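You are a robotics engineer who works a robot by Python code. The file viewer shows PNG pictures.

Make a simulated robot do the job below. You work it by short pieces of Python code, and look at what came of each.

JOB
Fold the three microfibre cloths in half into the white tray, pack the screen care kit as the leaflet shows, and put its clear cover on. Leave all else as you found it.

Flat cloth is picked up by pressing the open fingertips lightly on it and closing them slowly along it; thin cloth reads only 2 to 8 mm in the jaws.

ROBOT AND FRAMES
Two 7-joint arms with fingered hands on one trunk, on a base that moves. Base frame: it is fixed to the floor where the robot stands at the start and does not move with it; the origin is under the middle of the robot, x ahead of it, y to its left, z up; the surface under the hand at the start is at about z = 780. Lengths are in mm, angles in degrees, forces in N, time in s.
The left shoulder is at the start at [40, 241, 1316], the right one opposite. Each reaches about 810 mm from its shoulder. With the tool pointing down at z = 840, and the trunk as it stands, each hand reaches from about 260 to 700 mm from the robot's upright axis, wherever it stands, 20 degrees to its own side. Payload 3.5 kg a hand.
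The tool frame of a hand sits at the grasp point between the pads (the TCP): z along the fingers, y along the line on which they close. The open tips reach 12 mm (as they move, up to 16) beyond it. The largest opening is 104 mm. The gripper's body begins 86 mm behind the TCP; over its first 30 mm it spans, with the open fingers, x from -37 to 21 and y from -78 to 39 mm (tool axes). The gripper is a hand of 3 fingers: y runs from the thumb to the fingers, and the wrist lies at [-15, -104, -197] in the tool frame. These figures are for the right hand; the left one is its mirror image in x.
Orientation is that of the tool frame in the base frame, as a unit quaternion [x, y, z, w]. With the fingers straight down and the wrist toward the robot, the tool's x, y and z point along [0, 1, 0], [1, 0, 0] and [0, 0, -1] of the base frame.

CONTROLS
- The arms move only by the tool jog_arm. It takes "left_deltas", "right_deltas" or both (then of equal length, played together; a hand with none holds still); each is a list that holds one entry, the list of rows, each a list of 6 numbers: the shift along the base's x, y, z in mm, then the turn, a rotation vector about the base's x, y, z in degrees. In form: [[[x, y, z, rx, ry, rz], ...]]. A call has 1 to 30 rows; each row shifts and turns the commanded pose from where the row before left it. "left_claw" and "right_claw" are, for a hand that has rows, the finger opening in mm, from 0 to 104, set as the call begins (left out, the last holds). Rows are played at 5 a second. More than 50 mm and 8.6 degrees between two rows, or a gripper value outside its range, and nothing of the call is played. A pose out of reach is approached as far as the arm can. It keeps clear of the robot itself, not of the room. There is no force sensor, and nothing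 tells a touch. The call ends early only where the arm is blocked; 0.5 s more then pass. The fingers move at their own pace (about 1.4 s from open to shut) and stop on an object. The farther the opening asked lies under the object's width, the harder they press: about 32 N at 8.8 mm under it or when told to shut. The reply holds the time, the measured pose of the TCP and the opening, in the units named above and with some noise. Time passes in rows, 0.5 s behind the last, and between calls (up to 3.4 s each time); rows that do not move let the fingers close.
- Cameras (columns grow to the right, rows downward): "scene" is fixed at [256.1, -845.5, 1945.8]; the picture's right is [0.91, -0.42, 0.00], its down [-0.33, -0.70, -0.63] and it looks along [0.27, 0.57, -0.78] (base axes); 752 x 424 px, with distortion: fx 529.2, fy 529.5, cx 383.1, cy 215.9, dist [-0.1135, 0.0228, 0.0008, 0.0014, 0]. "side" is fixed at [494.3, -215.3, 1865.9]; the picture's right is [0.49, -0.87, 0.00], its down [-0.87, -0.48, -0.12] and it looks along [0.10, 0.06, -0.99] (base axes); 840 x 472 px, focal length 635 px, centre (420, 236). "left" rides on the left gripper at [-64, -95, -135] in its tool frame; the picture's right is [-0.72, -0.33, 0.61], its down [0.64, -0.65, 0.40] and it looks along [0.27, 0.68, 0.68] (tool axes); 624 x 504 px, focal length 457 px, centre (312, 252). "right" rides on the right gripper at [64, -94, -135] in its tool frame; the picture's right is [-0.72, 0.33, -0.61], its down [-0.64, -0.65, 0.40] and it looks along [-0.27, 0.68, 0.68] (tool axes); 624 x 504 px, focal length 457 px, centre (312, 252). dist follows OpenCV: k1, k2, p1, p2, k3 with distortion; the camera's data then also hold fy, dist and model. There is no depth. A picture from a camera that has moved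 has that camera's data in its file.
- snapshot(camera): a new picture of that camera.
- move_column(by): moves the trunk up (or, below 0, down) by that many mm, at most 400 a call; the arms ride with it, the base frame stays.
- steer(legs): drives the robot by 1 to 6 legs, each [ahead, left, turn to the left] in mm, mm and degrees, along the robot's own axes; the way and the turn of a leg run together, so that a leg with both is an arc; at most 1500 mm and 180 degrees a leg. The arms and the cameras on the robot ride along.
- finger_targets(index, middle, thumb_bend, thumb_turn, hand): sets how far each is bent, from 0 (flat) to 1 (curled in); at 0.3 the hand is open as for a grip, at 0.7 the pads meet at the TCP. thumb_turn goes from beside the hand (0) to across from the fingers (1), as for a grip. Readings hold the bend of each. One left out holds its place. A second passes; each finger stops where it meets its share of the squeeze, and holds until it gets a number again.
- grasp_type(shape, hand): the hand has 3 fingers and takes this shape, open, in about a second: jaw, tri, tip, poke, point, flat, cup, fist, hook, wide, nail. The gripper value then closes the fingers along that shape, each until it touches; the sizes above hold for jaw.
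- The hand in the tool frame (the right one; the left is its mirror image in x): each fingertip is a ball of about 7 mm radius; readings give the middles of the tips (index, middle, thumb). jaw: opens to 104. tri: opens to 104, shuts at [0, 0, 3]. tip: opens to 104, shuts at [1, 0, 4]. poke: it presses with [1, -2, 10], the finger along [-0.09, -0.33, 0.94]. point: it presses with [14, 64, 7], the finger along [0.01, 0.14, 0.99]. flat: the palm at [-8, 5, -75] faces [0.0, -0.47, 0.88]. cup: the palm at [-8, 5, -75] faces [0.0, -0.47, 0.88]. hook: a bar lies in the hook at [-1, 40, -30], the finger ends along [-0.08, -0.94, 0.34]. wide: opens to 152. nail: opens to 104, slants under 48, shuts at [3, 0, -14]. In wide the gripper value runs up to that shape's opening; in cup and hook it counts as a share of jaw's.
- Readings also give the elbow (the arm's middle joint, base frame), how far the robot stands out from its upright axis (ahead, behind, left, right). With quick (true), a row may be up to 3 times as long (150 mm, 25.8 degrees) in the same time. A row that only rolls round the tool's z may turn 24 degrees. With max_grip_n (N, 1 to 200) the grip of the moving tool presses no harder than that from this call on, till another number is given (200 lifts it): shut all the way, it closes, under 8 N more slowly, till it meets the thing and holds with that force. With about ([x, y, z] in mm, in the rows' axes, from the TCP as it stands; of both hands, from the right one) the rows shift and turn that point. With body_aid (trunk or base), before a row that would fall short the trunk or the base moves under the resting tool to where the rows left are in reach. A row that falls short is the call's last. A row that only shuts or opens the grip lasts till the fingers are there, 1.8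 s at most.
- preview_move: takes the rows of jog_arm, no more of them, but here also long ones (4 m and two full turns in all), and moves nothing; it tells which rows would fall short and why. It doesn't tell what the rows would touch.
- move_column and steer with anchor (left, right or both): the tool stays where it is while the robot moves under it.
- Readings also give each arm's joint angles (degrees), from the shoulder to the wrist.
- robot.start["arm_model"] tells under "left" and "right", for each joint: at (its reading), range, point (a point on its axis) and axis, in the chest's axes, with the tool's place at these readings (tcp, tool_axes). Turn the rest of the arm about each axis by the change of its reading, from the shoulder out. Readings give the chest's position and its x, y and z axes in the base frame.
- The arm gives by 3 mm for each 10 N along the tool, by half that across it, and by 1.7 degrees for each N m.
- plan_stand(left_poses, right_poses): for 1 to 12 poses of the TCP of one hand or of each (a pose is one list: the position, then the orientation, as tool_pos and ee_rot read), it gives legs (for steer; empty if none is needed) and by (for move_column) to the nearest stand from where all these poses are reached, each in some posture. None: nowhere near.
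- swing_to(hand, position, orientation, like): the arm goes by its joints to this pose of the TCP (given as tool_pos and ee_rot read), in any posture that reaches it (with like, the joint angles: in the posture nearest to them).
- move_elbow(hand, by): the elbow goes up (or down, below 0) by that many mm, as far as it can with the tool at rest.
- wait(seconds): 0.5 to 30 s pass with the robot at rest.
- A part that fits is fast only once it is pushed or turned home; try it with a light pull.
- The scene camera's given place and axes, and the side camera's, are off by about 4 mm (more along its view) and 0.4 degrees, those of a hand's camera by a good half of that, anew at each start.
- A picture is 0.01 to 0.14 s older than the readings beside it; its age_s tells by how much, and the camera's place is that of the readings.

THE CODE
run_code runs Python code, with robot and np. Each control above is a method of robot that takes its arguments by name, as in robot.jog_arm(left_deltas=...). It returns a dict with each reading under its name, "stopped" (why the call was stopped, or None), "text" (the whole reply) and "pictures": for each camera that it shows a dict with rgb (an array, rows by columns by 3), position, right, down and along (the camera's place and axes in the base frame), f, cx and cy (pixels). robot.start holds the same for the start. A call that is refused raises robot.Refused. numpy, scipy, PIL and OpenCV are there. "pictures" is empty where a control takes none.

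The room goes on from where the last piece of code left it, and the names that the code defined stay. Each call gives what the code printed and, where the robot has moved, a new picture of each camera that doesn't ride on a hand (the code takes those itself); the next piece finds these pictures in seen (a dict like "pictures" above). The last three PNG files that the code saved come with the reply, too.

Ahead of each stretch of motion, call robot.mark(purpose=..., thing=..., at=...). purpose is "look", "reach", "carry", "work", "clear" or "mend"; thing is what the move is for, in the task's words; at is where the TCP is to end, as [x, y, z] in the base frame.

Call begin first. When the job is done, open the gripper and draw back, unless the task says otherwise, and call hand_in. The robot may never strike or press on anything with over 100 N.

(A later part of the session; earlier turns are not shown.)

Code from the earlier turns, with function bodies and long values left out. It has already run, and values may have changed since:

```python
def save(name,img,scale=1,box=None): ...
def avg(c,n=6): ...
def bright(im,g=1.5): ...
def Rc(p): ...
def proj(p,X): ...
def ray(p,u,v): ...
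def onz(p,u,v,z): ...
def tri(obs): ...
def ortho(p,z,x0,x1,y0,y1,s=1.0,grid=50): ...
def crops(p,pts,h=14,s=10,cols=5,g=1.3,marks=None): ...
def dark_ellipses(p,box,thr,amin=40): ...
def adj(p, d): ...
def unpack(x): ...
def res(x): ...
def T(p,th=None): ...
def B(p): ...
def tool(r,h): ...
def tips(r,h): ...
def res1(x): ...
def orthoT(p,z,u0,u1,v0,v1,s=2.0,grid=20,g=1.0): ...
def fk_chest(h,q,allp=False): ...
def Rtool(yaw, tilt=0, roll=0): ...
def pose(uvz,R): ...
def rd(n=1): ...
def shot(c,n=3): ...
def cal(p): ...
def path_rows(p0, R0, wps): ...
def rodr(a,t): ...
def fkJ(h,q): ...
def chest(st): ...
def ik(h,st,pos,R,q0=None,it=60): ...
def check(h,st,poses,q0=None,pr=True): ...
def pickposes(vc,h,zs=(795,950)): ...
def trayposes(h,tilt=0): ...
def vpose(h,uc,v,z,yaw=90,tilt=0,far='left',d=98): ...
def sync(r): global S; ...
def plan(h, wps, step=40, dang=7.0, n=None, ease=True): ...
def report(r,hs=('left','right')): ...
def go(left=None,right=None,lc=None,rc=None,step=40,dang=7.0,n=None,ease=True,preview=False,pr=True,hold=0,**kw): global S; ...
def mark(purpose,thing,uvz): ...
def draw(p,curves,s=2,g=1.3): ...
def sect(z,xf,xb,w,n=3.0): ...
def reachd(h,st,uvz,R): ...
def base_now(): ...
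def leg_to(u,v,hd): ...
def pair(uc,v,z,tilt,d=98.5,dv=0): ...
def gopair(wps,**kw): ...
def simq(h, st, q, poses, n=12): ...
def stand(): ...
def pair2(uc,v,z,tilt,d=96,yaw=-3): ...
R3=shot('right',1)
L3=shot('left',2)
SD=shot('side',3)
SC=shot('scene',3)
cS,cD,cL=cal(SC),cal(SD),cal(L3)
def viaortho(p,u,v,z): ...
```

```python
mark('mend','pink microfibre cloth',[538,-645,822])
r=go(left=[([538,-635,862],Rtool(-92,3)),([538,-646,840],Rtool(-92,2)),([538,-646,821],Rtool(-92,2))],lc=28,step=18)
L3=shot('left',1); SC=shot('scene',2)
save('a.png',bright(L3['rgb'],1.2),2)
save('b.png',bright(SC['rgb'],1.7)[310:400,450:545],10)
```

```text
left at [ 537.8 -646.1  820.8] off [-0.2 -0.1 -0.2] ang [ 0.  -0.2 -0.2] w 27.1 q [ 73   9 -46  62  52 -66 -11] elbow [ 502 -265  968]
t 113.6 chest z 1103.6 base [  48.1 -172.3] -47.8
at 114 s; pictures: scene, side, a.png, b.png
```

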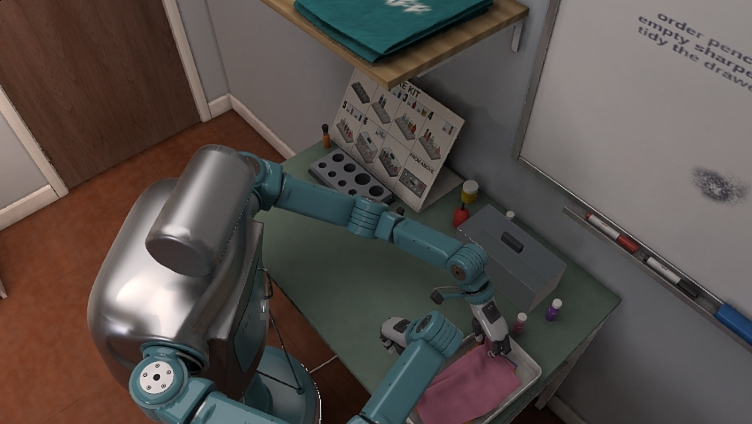

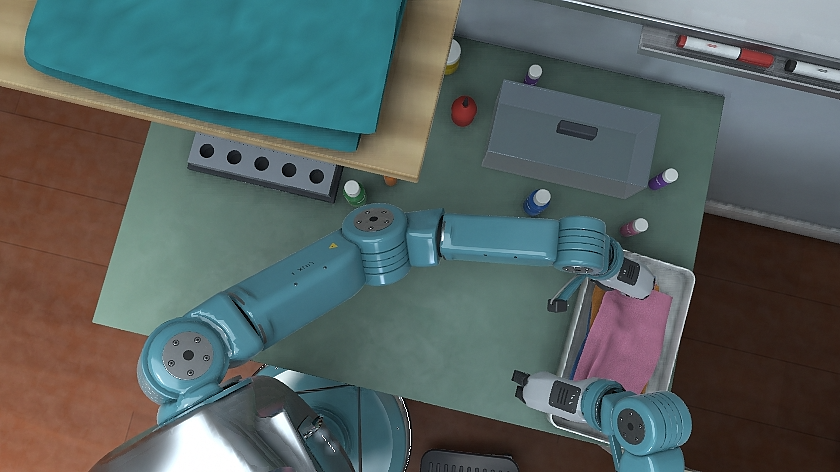

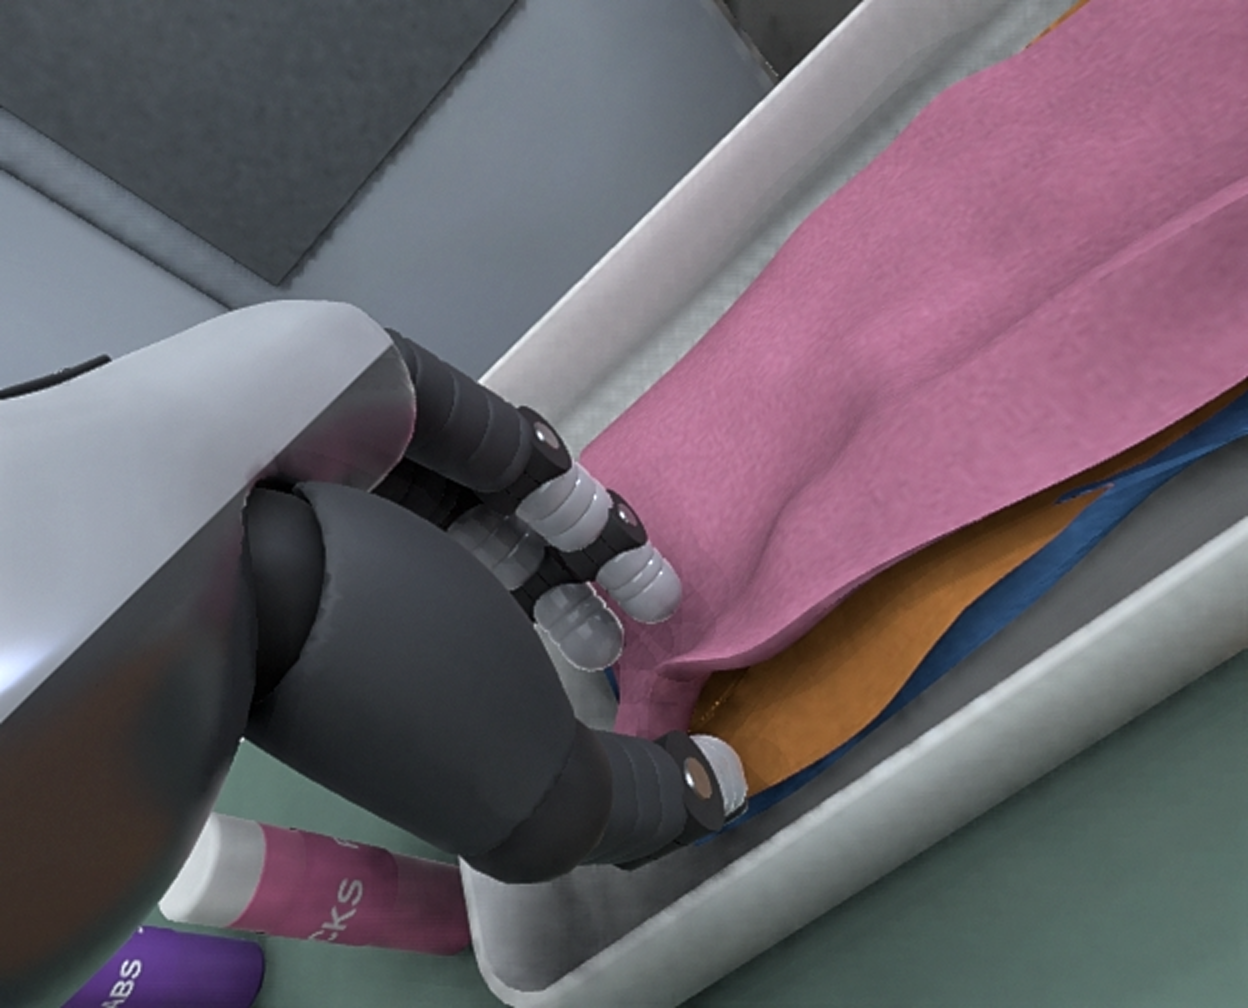

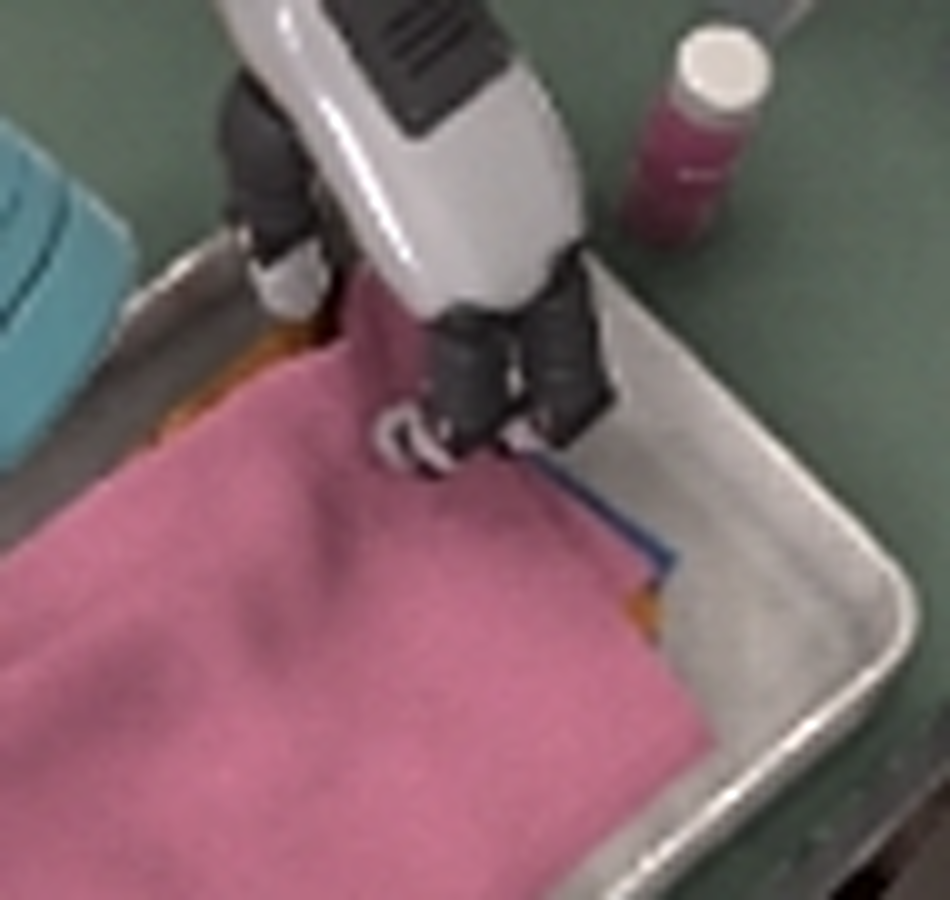

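```python
r=go(left=[([538,-640,821],Rtool(-92,2))],lc=0,n=2,hold=2)
r=go(left=[([544,-620,825],Rtool(-92,0))],n=3)
L3=shot('left',1); SC=shot('scene',2); SD=shot('side',2)
save('a.png',bright(L3['rgb'],1.2),2)
save('b.png',np.hstack([orthoT(cal(SD),795,270,630,-820,-560,2.5,grid=50,g=1.2),orthoT(cal(SC),795,270,630,-820,-560,2.5,grid=50,g=1.6)]))
```

```text
left at [ 537.  -640.5  821.8] off [-1.  -0.5  0.8] ang [ 0.  -0.2 -0.2] w 0.2 q [ 73  10 -46  64  51 -66 -10] elbow [ 504 -261  963]
t 114.8 chest z 1103.6 base [  48.1 -172.3] -47.8
left at [ 542.2 -619.2  825.7] off [-1.8  0.8  0.7] ang [-0.  -0.1 -0.2] w 0.2 q [ 72  13 -46  68  52 -70  -9] elbow [ 512 -246  961]
t 116.1 chest z 1103.6 base [  48.1 -172.3] -47.8
at 116 s; pictures: scene, side, a.png, b.png
```

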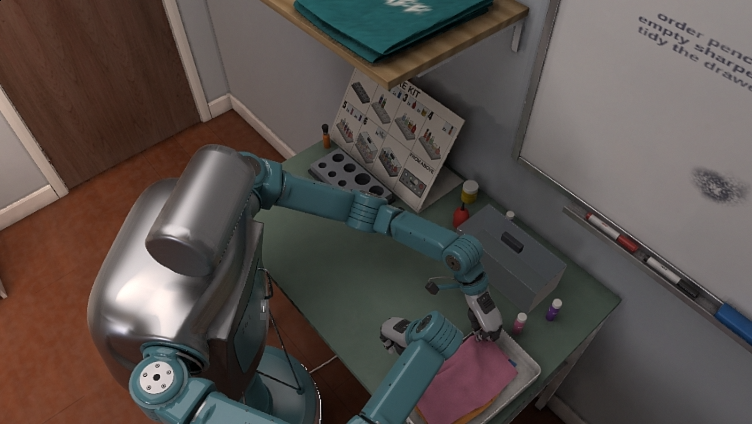

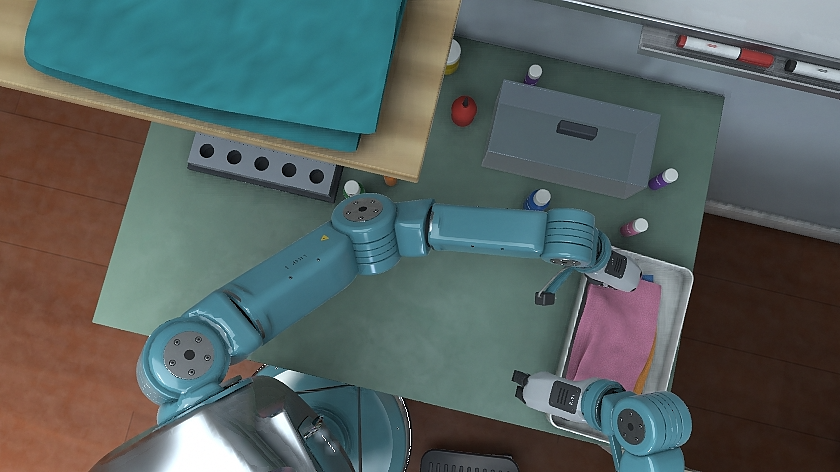

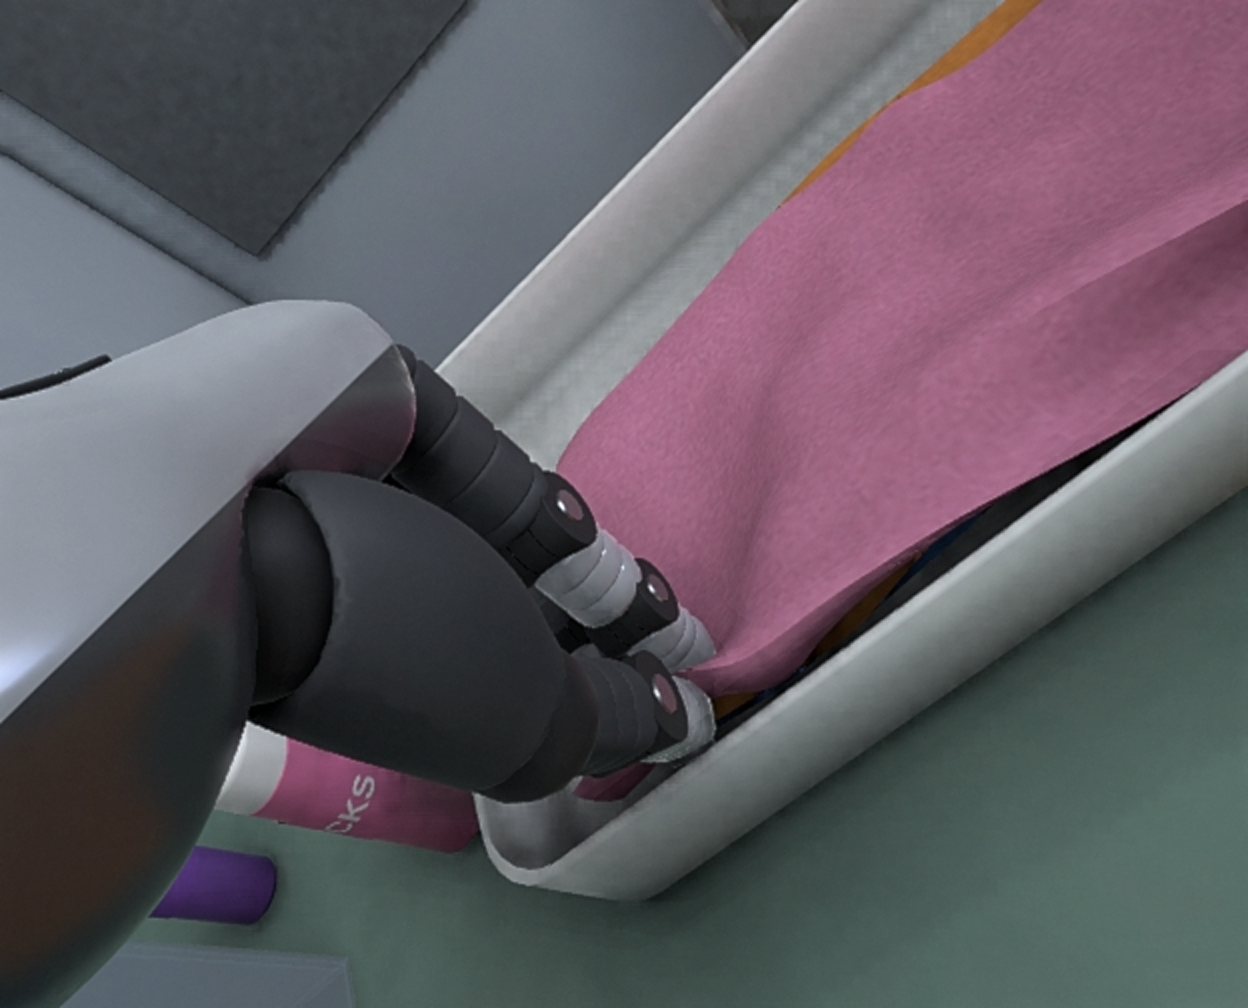

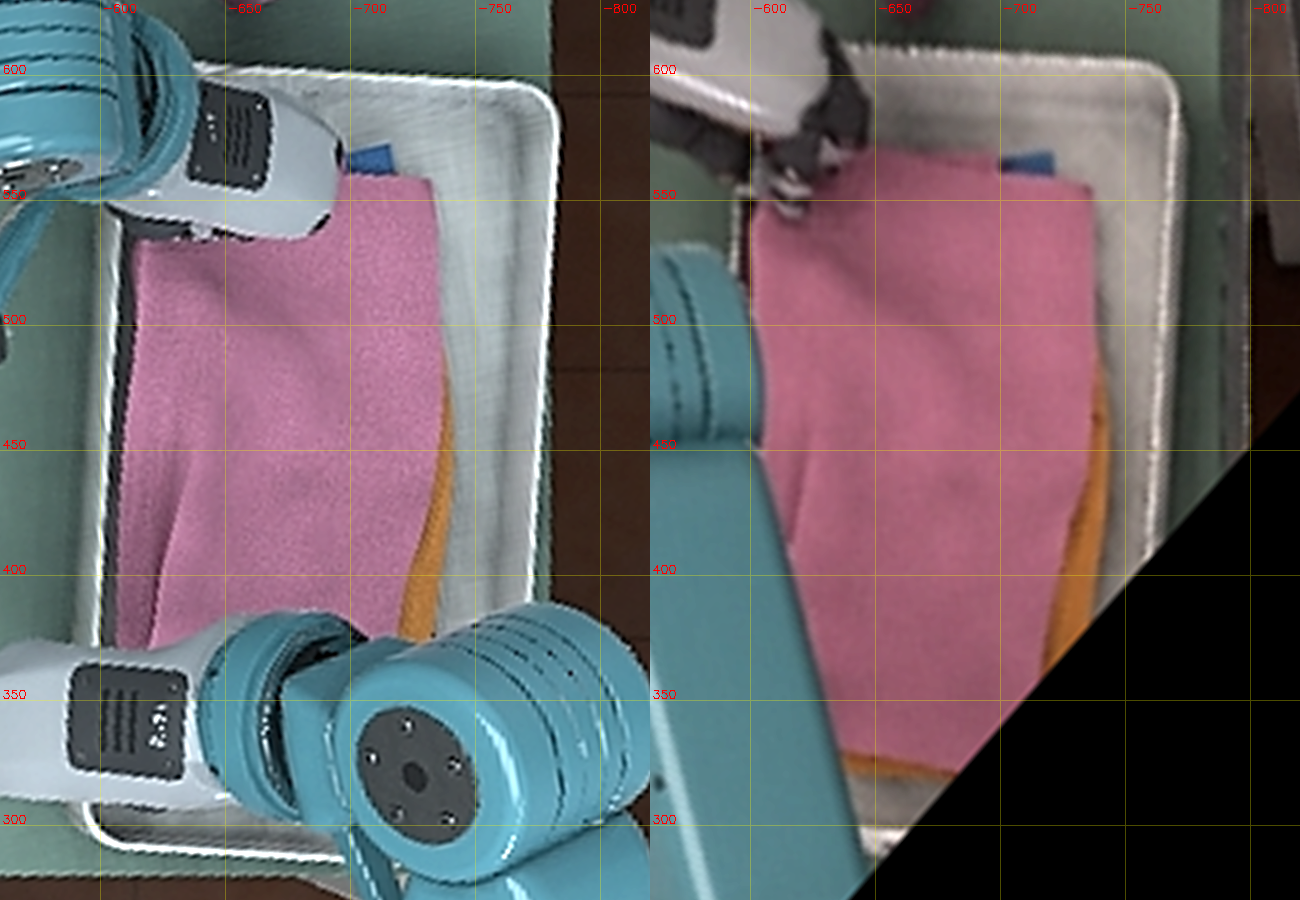

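```python
r=go(left=[([543,-629,826],Rtool(-92,0))],n=2,lc=14,pr=False)
r=go(left=[([543,-634,848],Rtool(-92,0)),([540,-686,835],Rtool(-92,0))],step=18)
L3=shot('left',2); SC=shot('scene',2); SD=shot('side',2)
save('a.png',bright(L3['rgb'],1.2),2)
save('b.png',np.hstack([orthoT(cal(SD),795,270,630,-820,-560,2.5,grid=50,g=1.2),orthoT(cal(SC),795,270,630,-820,-560,2.5,grid=50,g=1.6)]))
```

```text
left at [ 539.8 -687.1  837.9] off [-0.2 -1.1  2.9] ang [ 0.1 -0.1 -0.2] w 15.2 q [ 83  -2 -46  38  53 -63 -19] elbow [ 471 -318 1013]
t 118.8 chest z 1103.6 base [  48.1 -172.2] -47.8
at 119 s; pictures: scene, side, a.png, b.png
```

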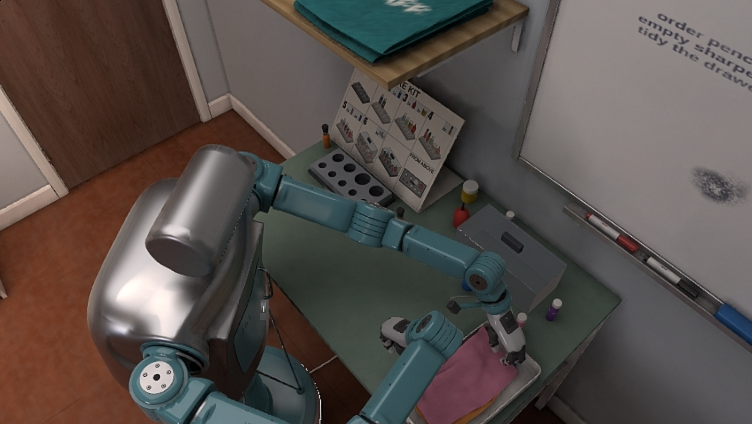

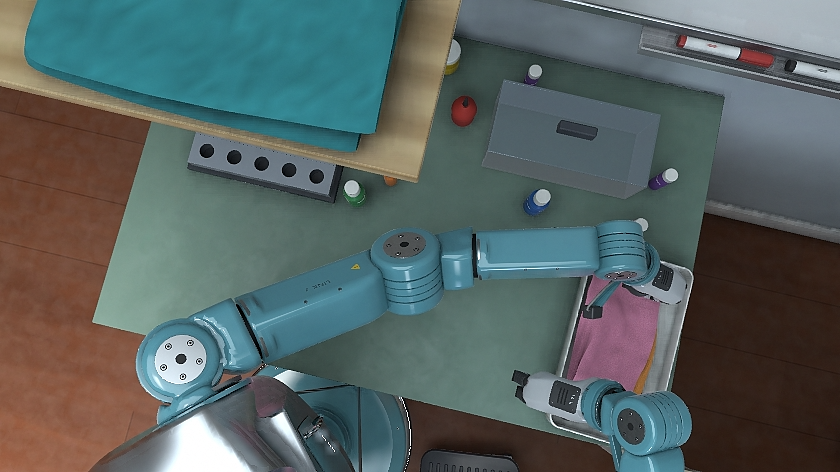

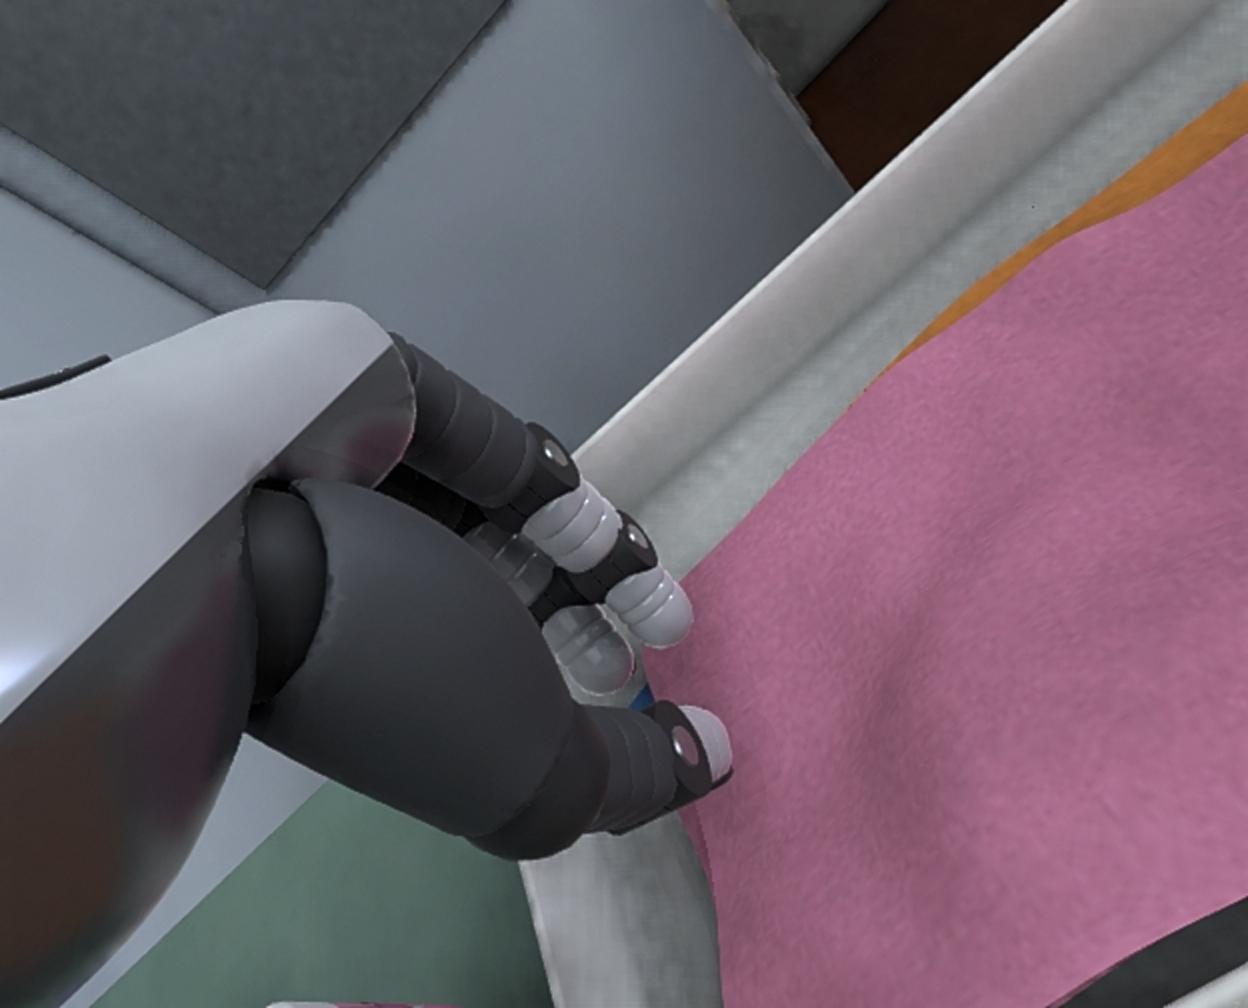

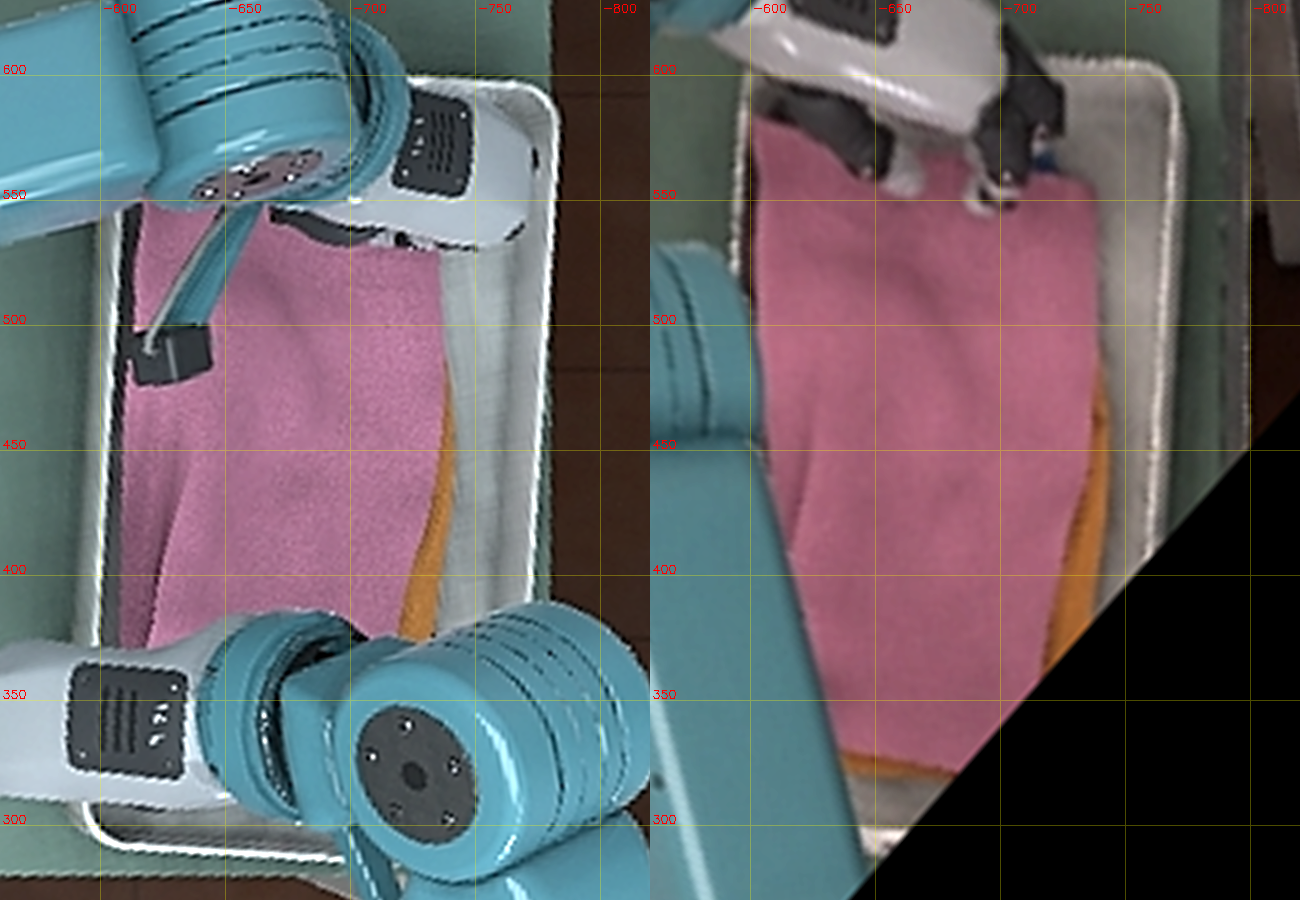

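```python
r=go(left=[([540,-690,806],Rtool(-92,0))],n=4)
r=go(left=[([542,-678,806],Rtool(-92,0))],n=3)
L3=shot('left',2); SC=shot('scene',3); SD=shot('side',2)
save('a.png',bright(L3['rgb'],1.2),2)
save('b.png',np.hstack([orthoT(cal(SD),795,400,630,-820,-560,3,grid=50,g=1.2),orthoT(cal(SC),795,400,630,-820,-560,3,grid=50,g=1.6)]))
```

```text
left at [ 539.3 -689.7  804.7] off [-0.7  0.3 -1.3] ang [ 0.1 -0.1 -0.2] w 15.2 q [ 84  -3 -53  32  60 -56 -21] elbow [ 461 -322 1015]
t 120.0 chest z 1103.5 base [  48.1 -172.3] -47.8
left at [ 542.1 -678.6  805.8] off [ 0.1 -0.6 -0.2] ang [ 0.1 -0.2 -0.2] w 14.5 q [ 81   2 -54  40  59 -58 -17] elbow [ 479 -306 1001]
t 121.1 chest z 1103.5 base [  48.1 -172.3] -47.8
at 121 s; pictures: scene, side, a.png, b.png
```

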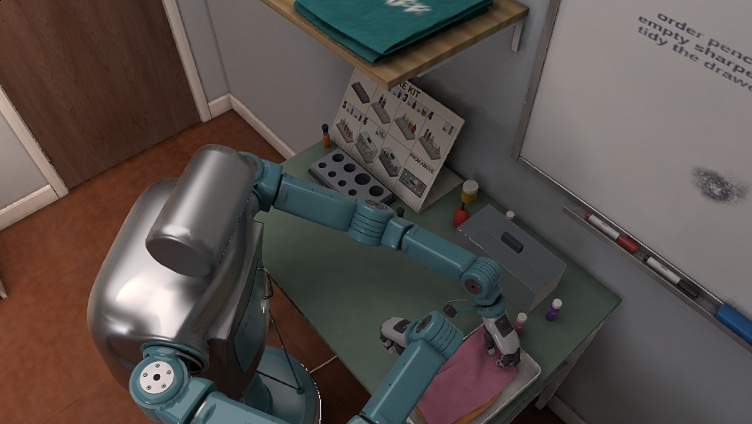

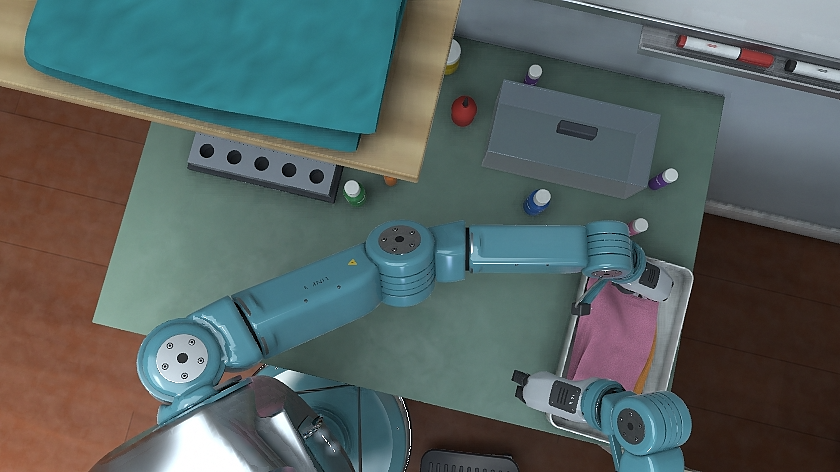

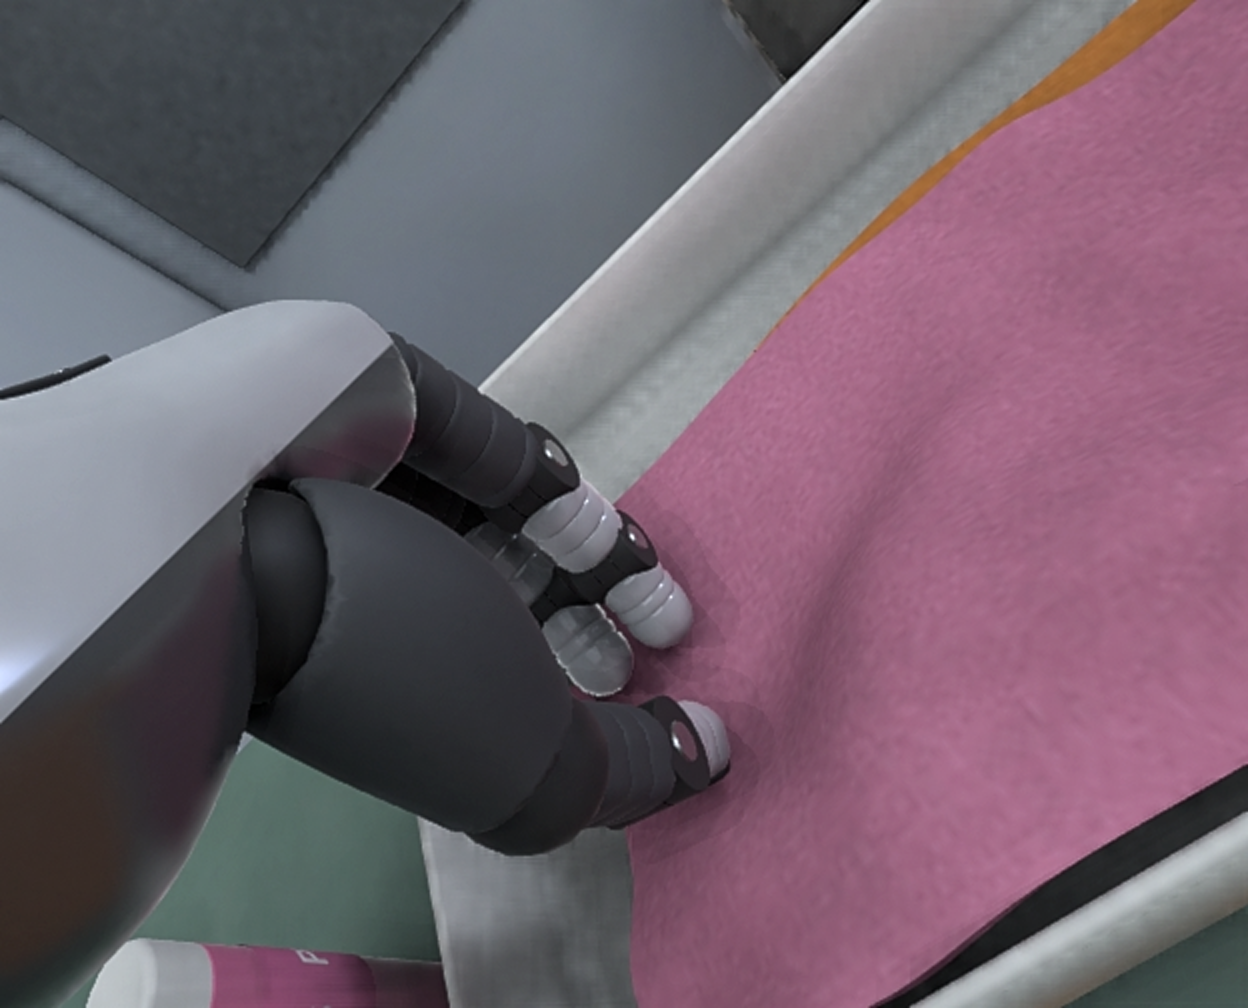

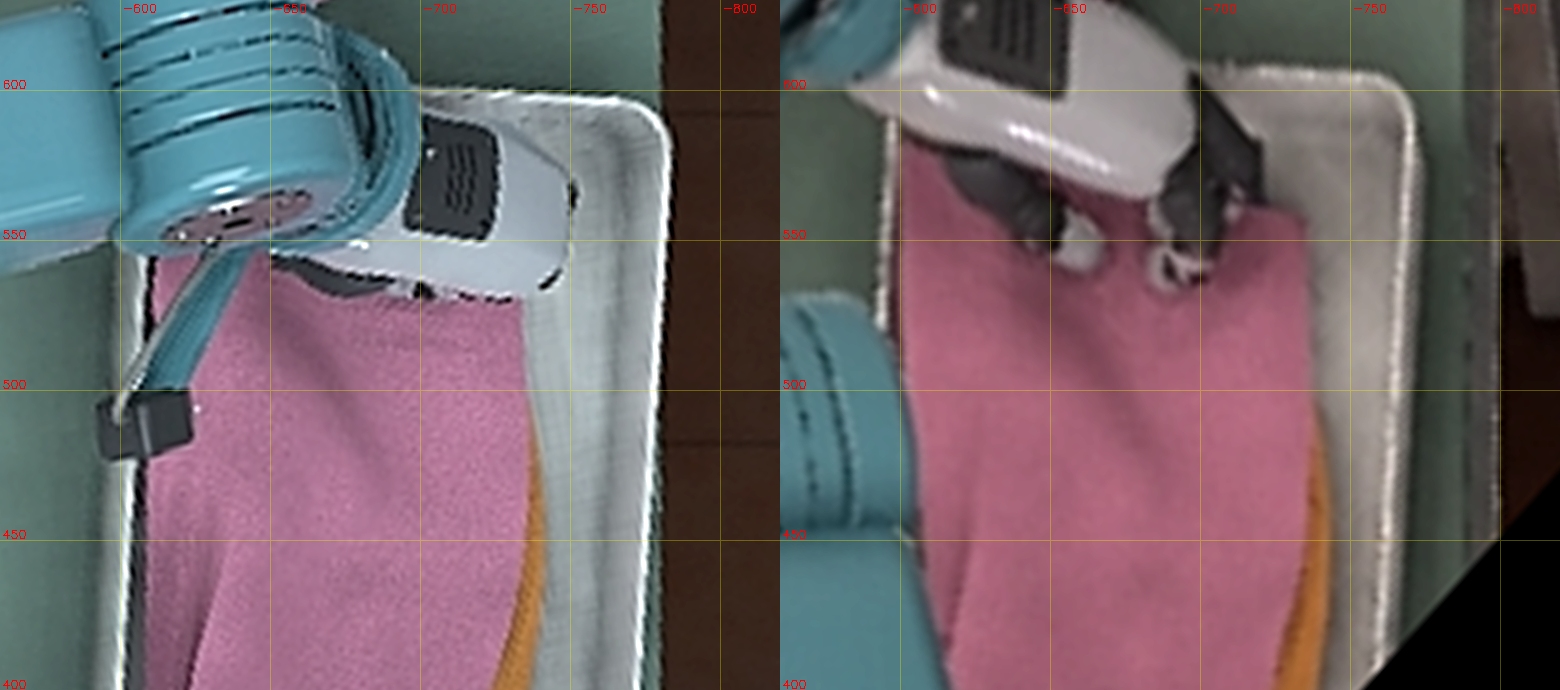

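```python
r=go(left=[([542,-678,802],Rtool(-92,0))],n=1)
r=go(left=[([543,-664,802],Rtool(-92,0))],n=3)
L3=shot('left',2); SC=shot('scene',3); SD=shot('side',2)
save('a.png',bright(L3['rgb'],1.2),2)
save('b.png',np.hstack([orthoT(cal(SD),795,400,630,-820,-560,3,grid=50,g=1.2),orthoT(cal(SC),795,400,630,-820,-560,3,grid=50,g=1.6)]))
```

```text
left at [ 540.5 -677.6  802.6] off [-1.5  0.4  0.6] ang [ 0.1 -0.2 -0.2] w 14.9 q [ 81   1 -54  40  59 -58 -18] elbow [ 476 -307 1002]
t 121.8 chest z 1103.6 base [  48.1 -172.2] -47.8
left at [ 542.7 -664.   803.4] off [-0.3 -0.   1.4] ang [ 0.1 -0.2 -0.2] w 10.4 q [ 79   6 -54  48  58 -60 -14] elbow [ 493 -290  990]
t 122.9 chest z 1103.5 base [  48.1 -172.3] -47.8
at 123 s; pictures: scene, side, a.png, b.png
```

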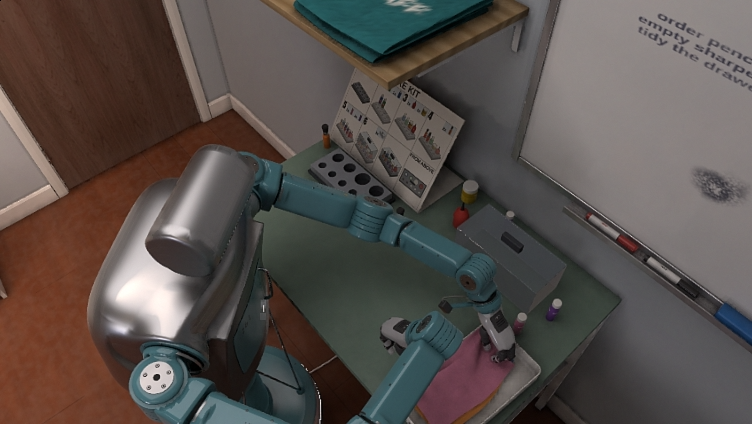

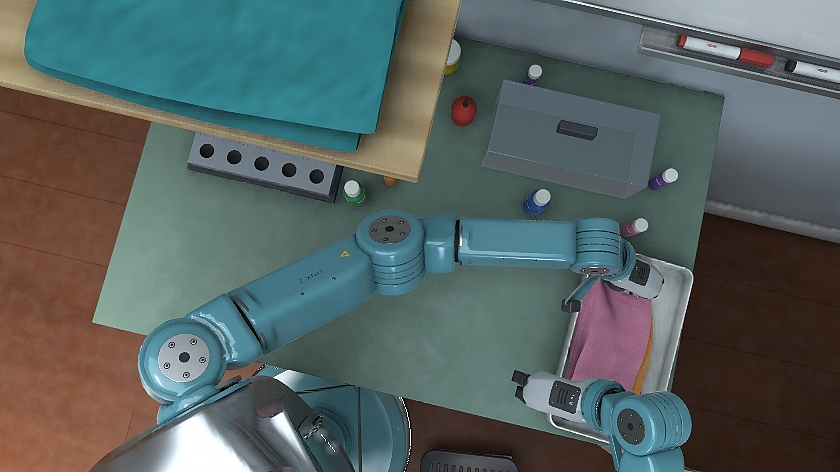

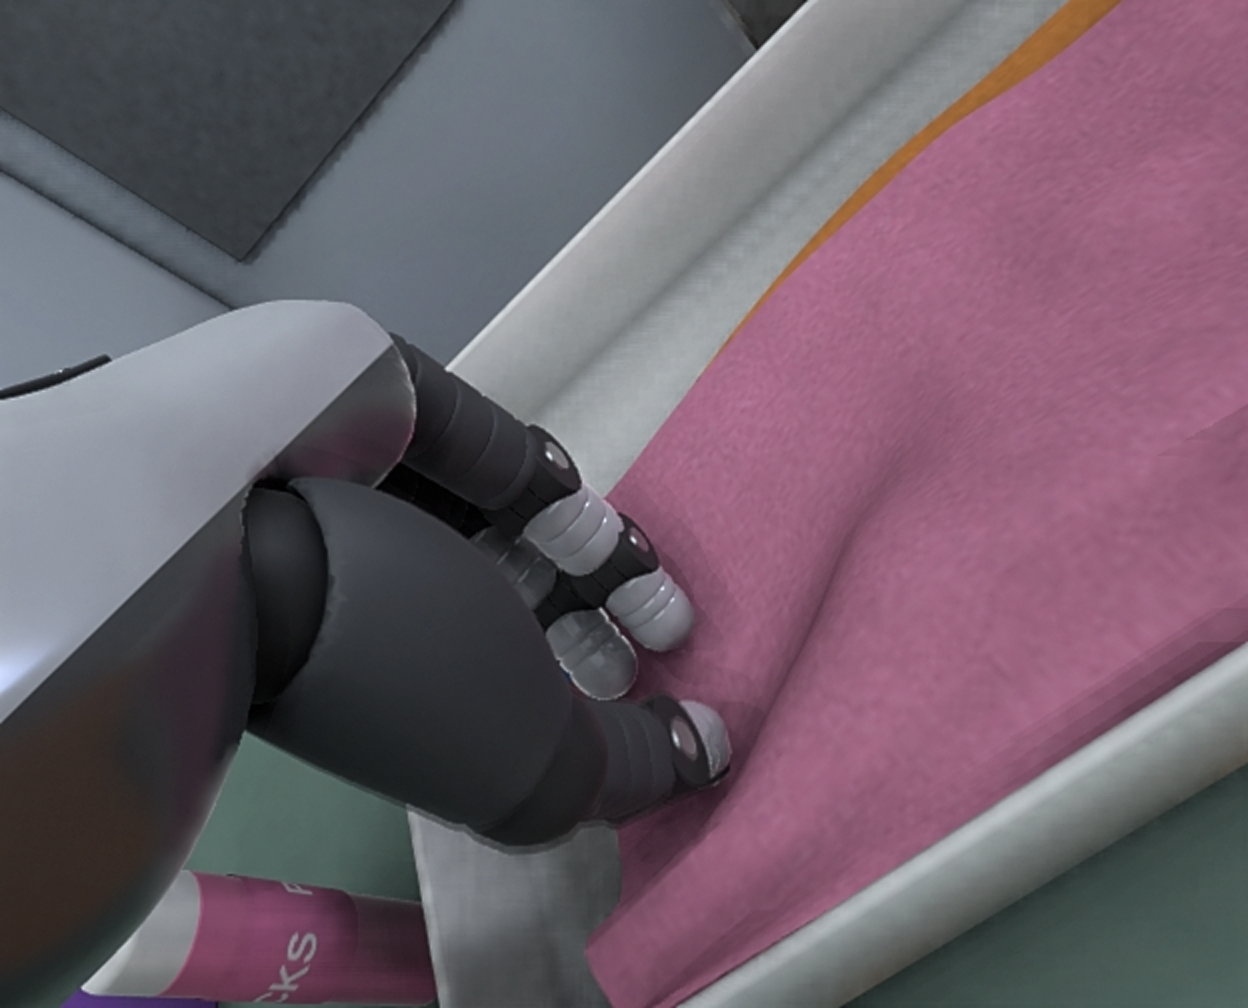

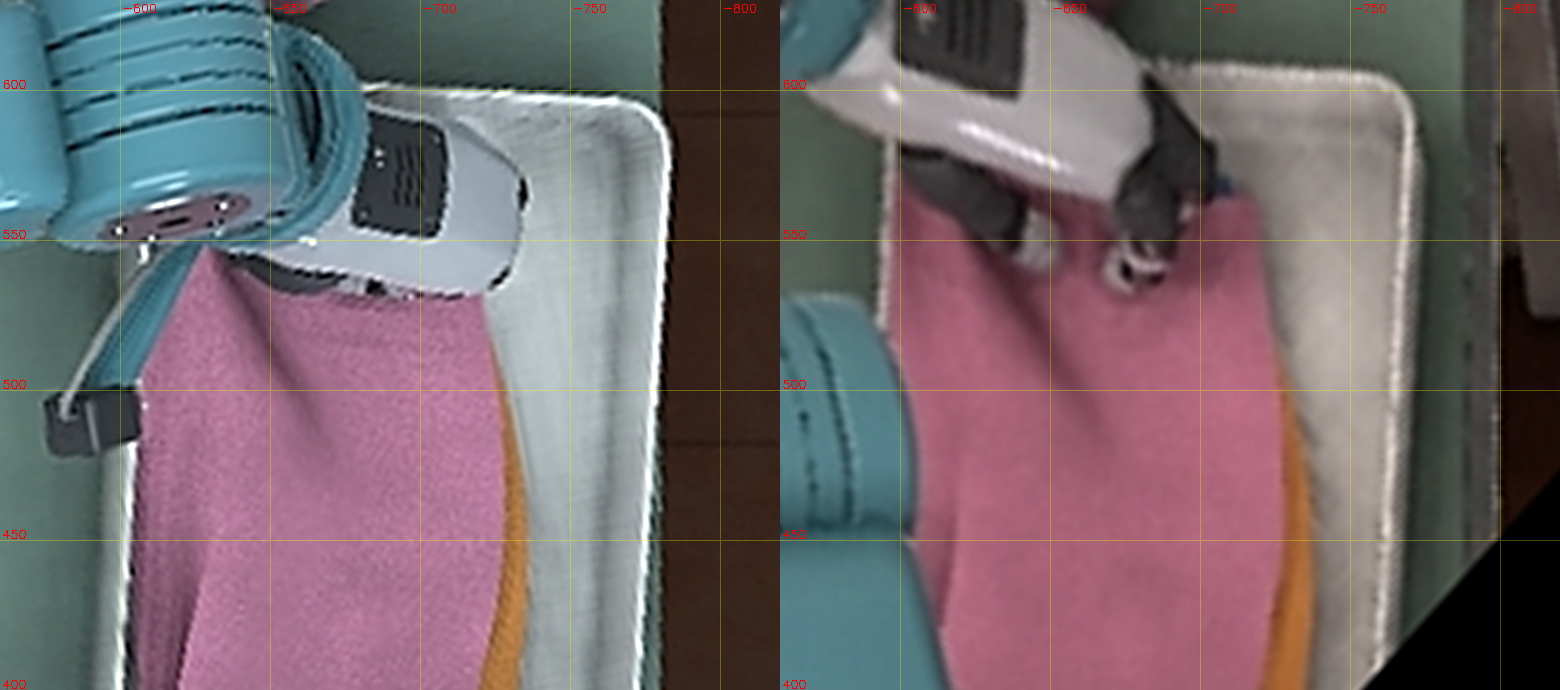

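```python
r=go(left=[([543,-664,799.5],Rtool(-92,0))],n=1)
r=go(left=[([543,-686,799.5],Rtool(-92,0))],n=4)
mark('clear','pink microfibre cloth',[536,-570,900])
r=go(left=[([543,-686,830],Rtool(-92,2)),([540,-650,875],Rtool(-92,4)),([535,-560,905],Rtool(-90,4))],step=25)
L3=shot('left',2); SC=shot('scene',3); SD=shot('side',3)
save('a.png',bright(L3['rgb'],1.2),2)
save('b.png',np.hstack([orthoT(cal(SD),795,270,630,-820,-560,3,grid=50,g=1.2),orthoT(cal(SC),795,270,630,-820,-560,3,grid=50,g=1.6)]))
```

```text
left at [ 543.2 -664.6  801.9] off [ 0.2 -0.6  2.4] ang [-0.  -0.1 -0.2] w 15.4 q [ 79   5 -54  47  58 -60 -15] elbow [ 492 -289  989]
t 123.8 chest z 1100.9 base [  48.1 -172.2] -47.8
left at [ 544.7 -684.6  801. ] off [1.7 1.4 1.5] ang [ 0.1 -0.2 -0.2] w 12.5 q [ 83  -2 -52  33  60 -56 -21] elbow [ 464 -319 1007]
t 125.2 chest z 1100.9 base [  48.1 -172.2] -47.8
left at [ 536.5 -559.   907.1] off [1.5 1.  2.1] ang [-0.2 -0.2  0.1] w 14.6 q [ 75  29 -48  94  59 -75   7] elbow [ 557 -185  983]
t 127.7 chest z 1101.1 base [  48.1 -172.3] -47.8
at 128 s; pictures: scene, side, a.png, b.png
```

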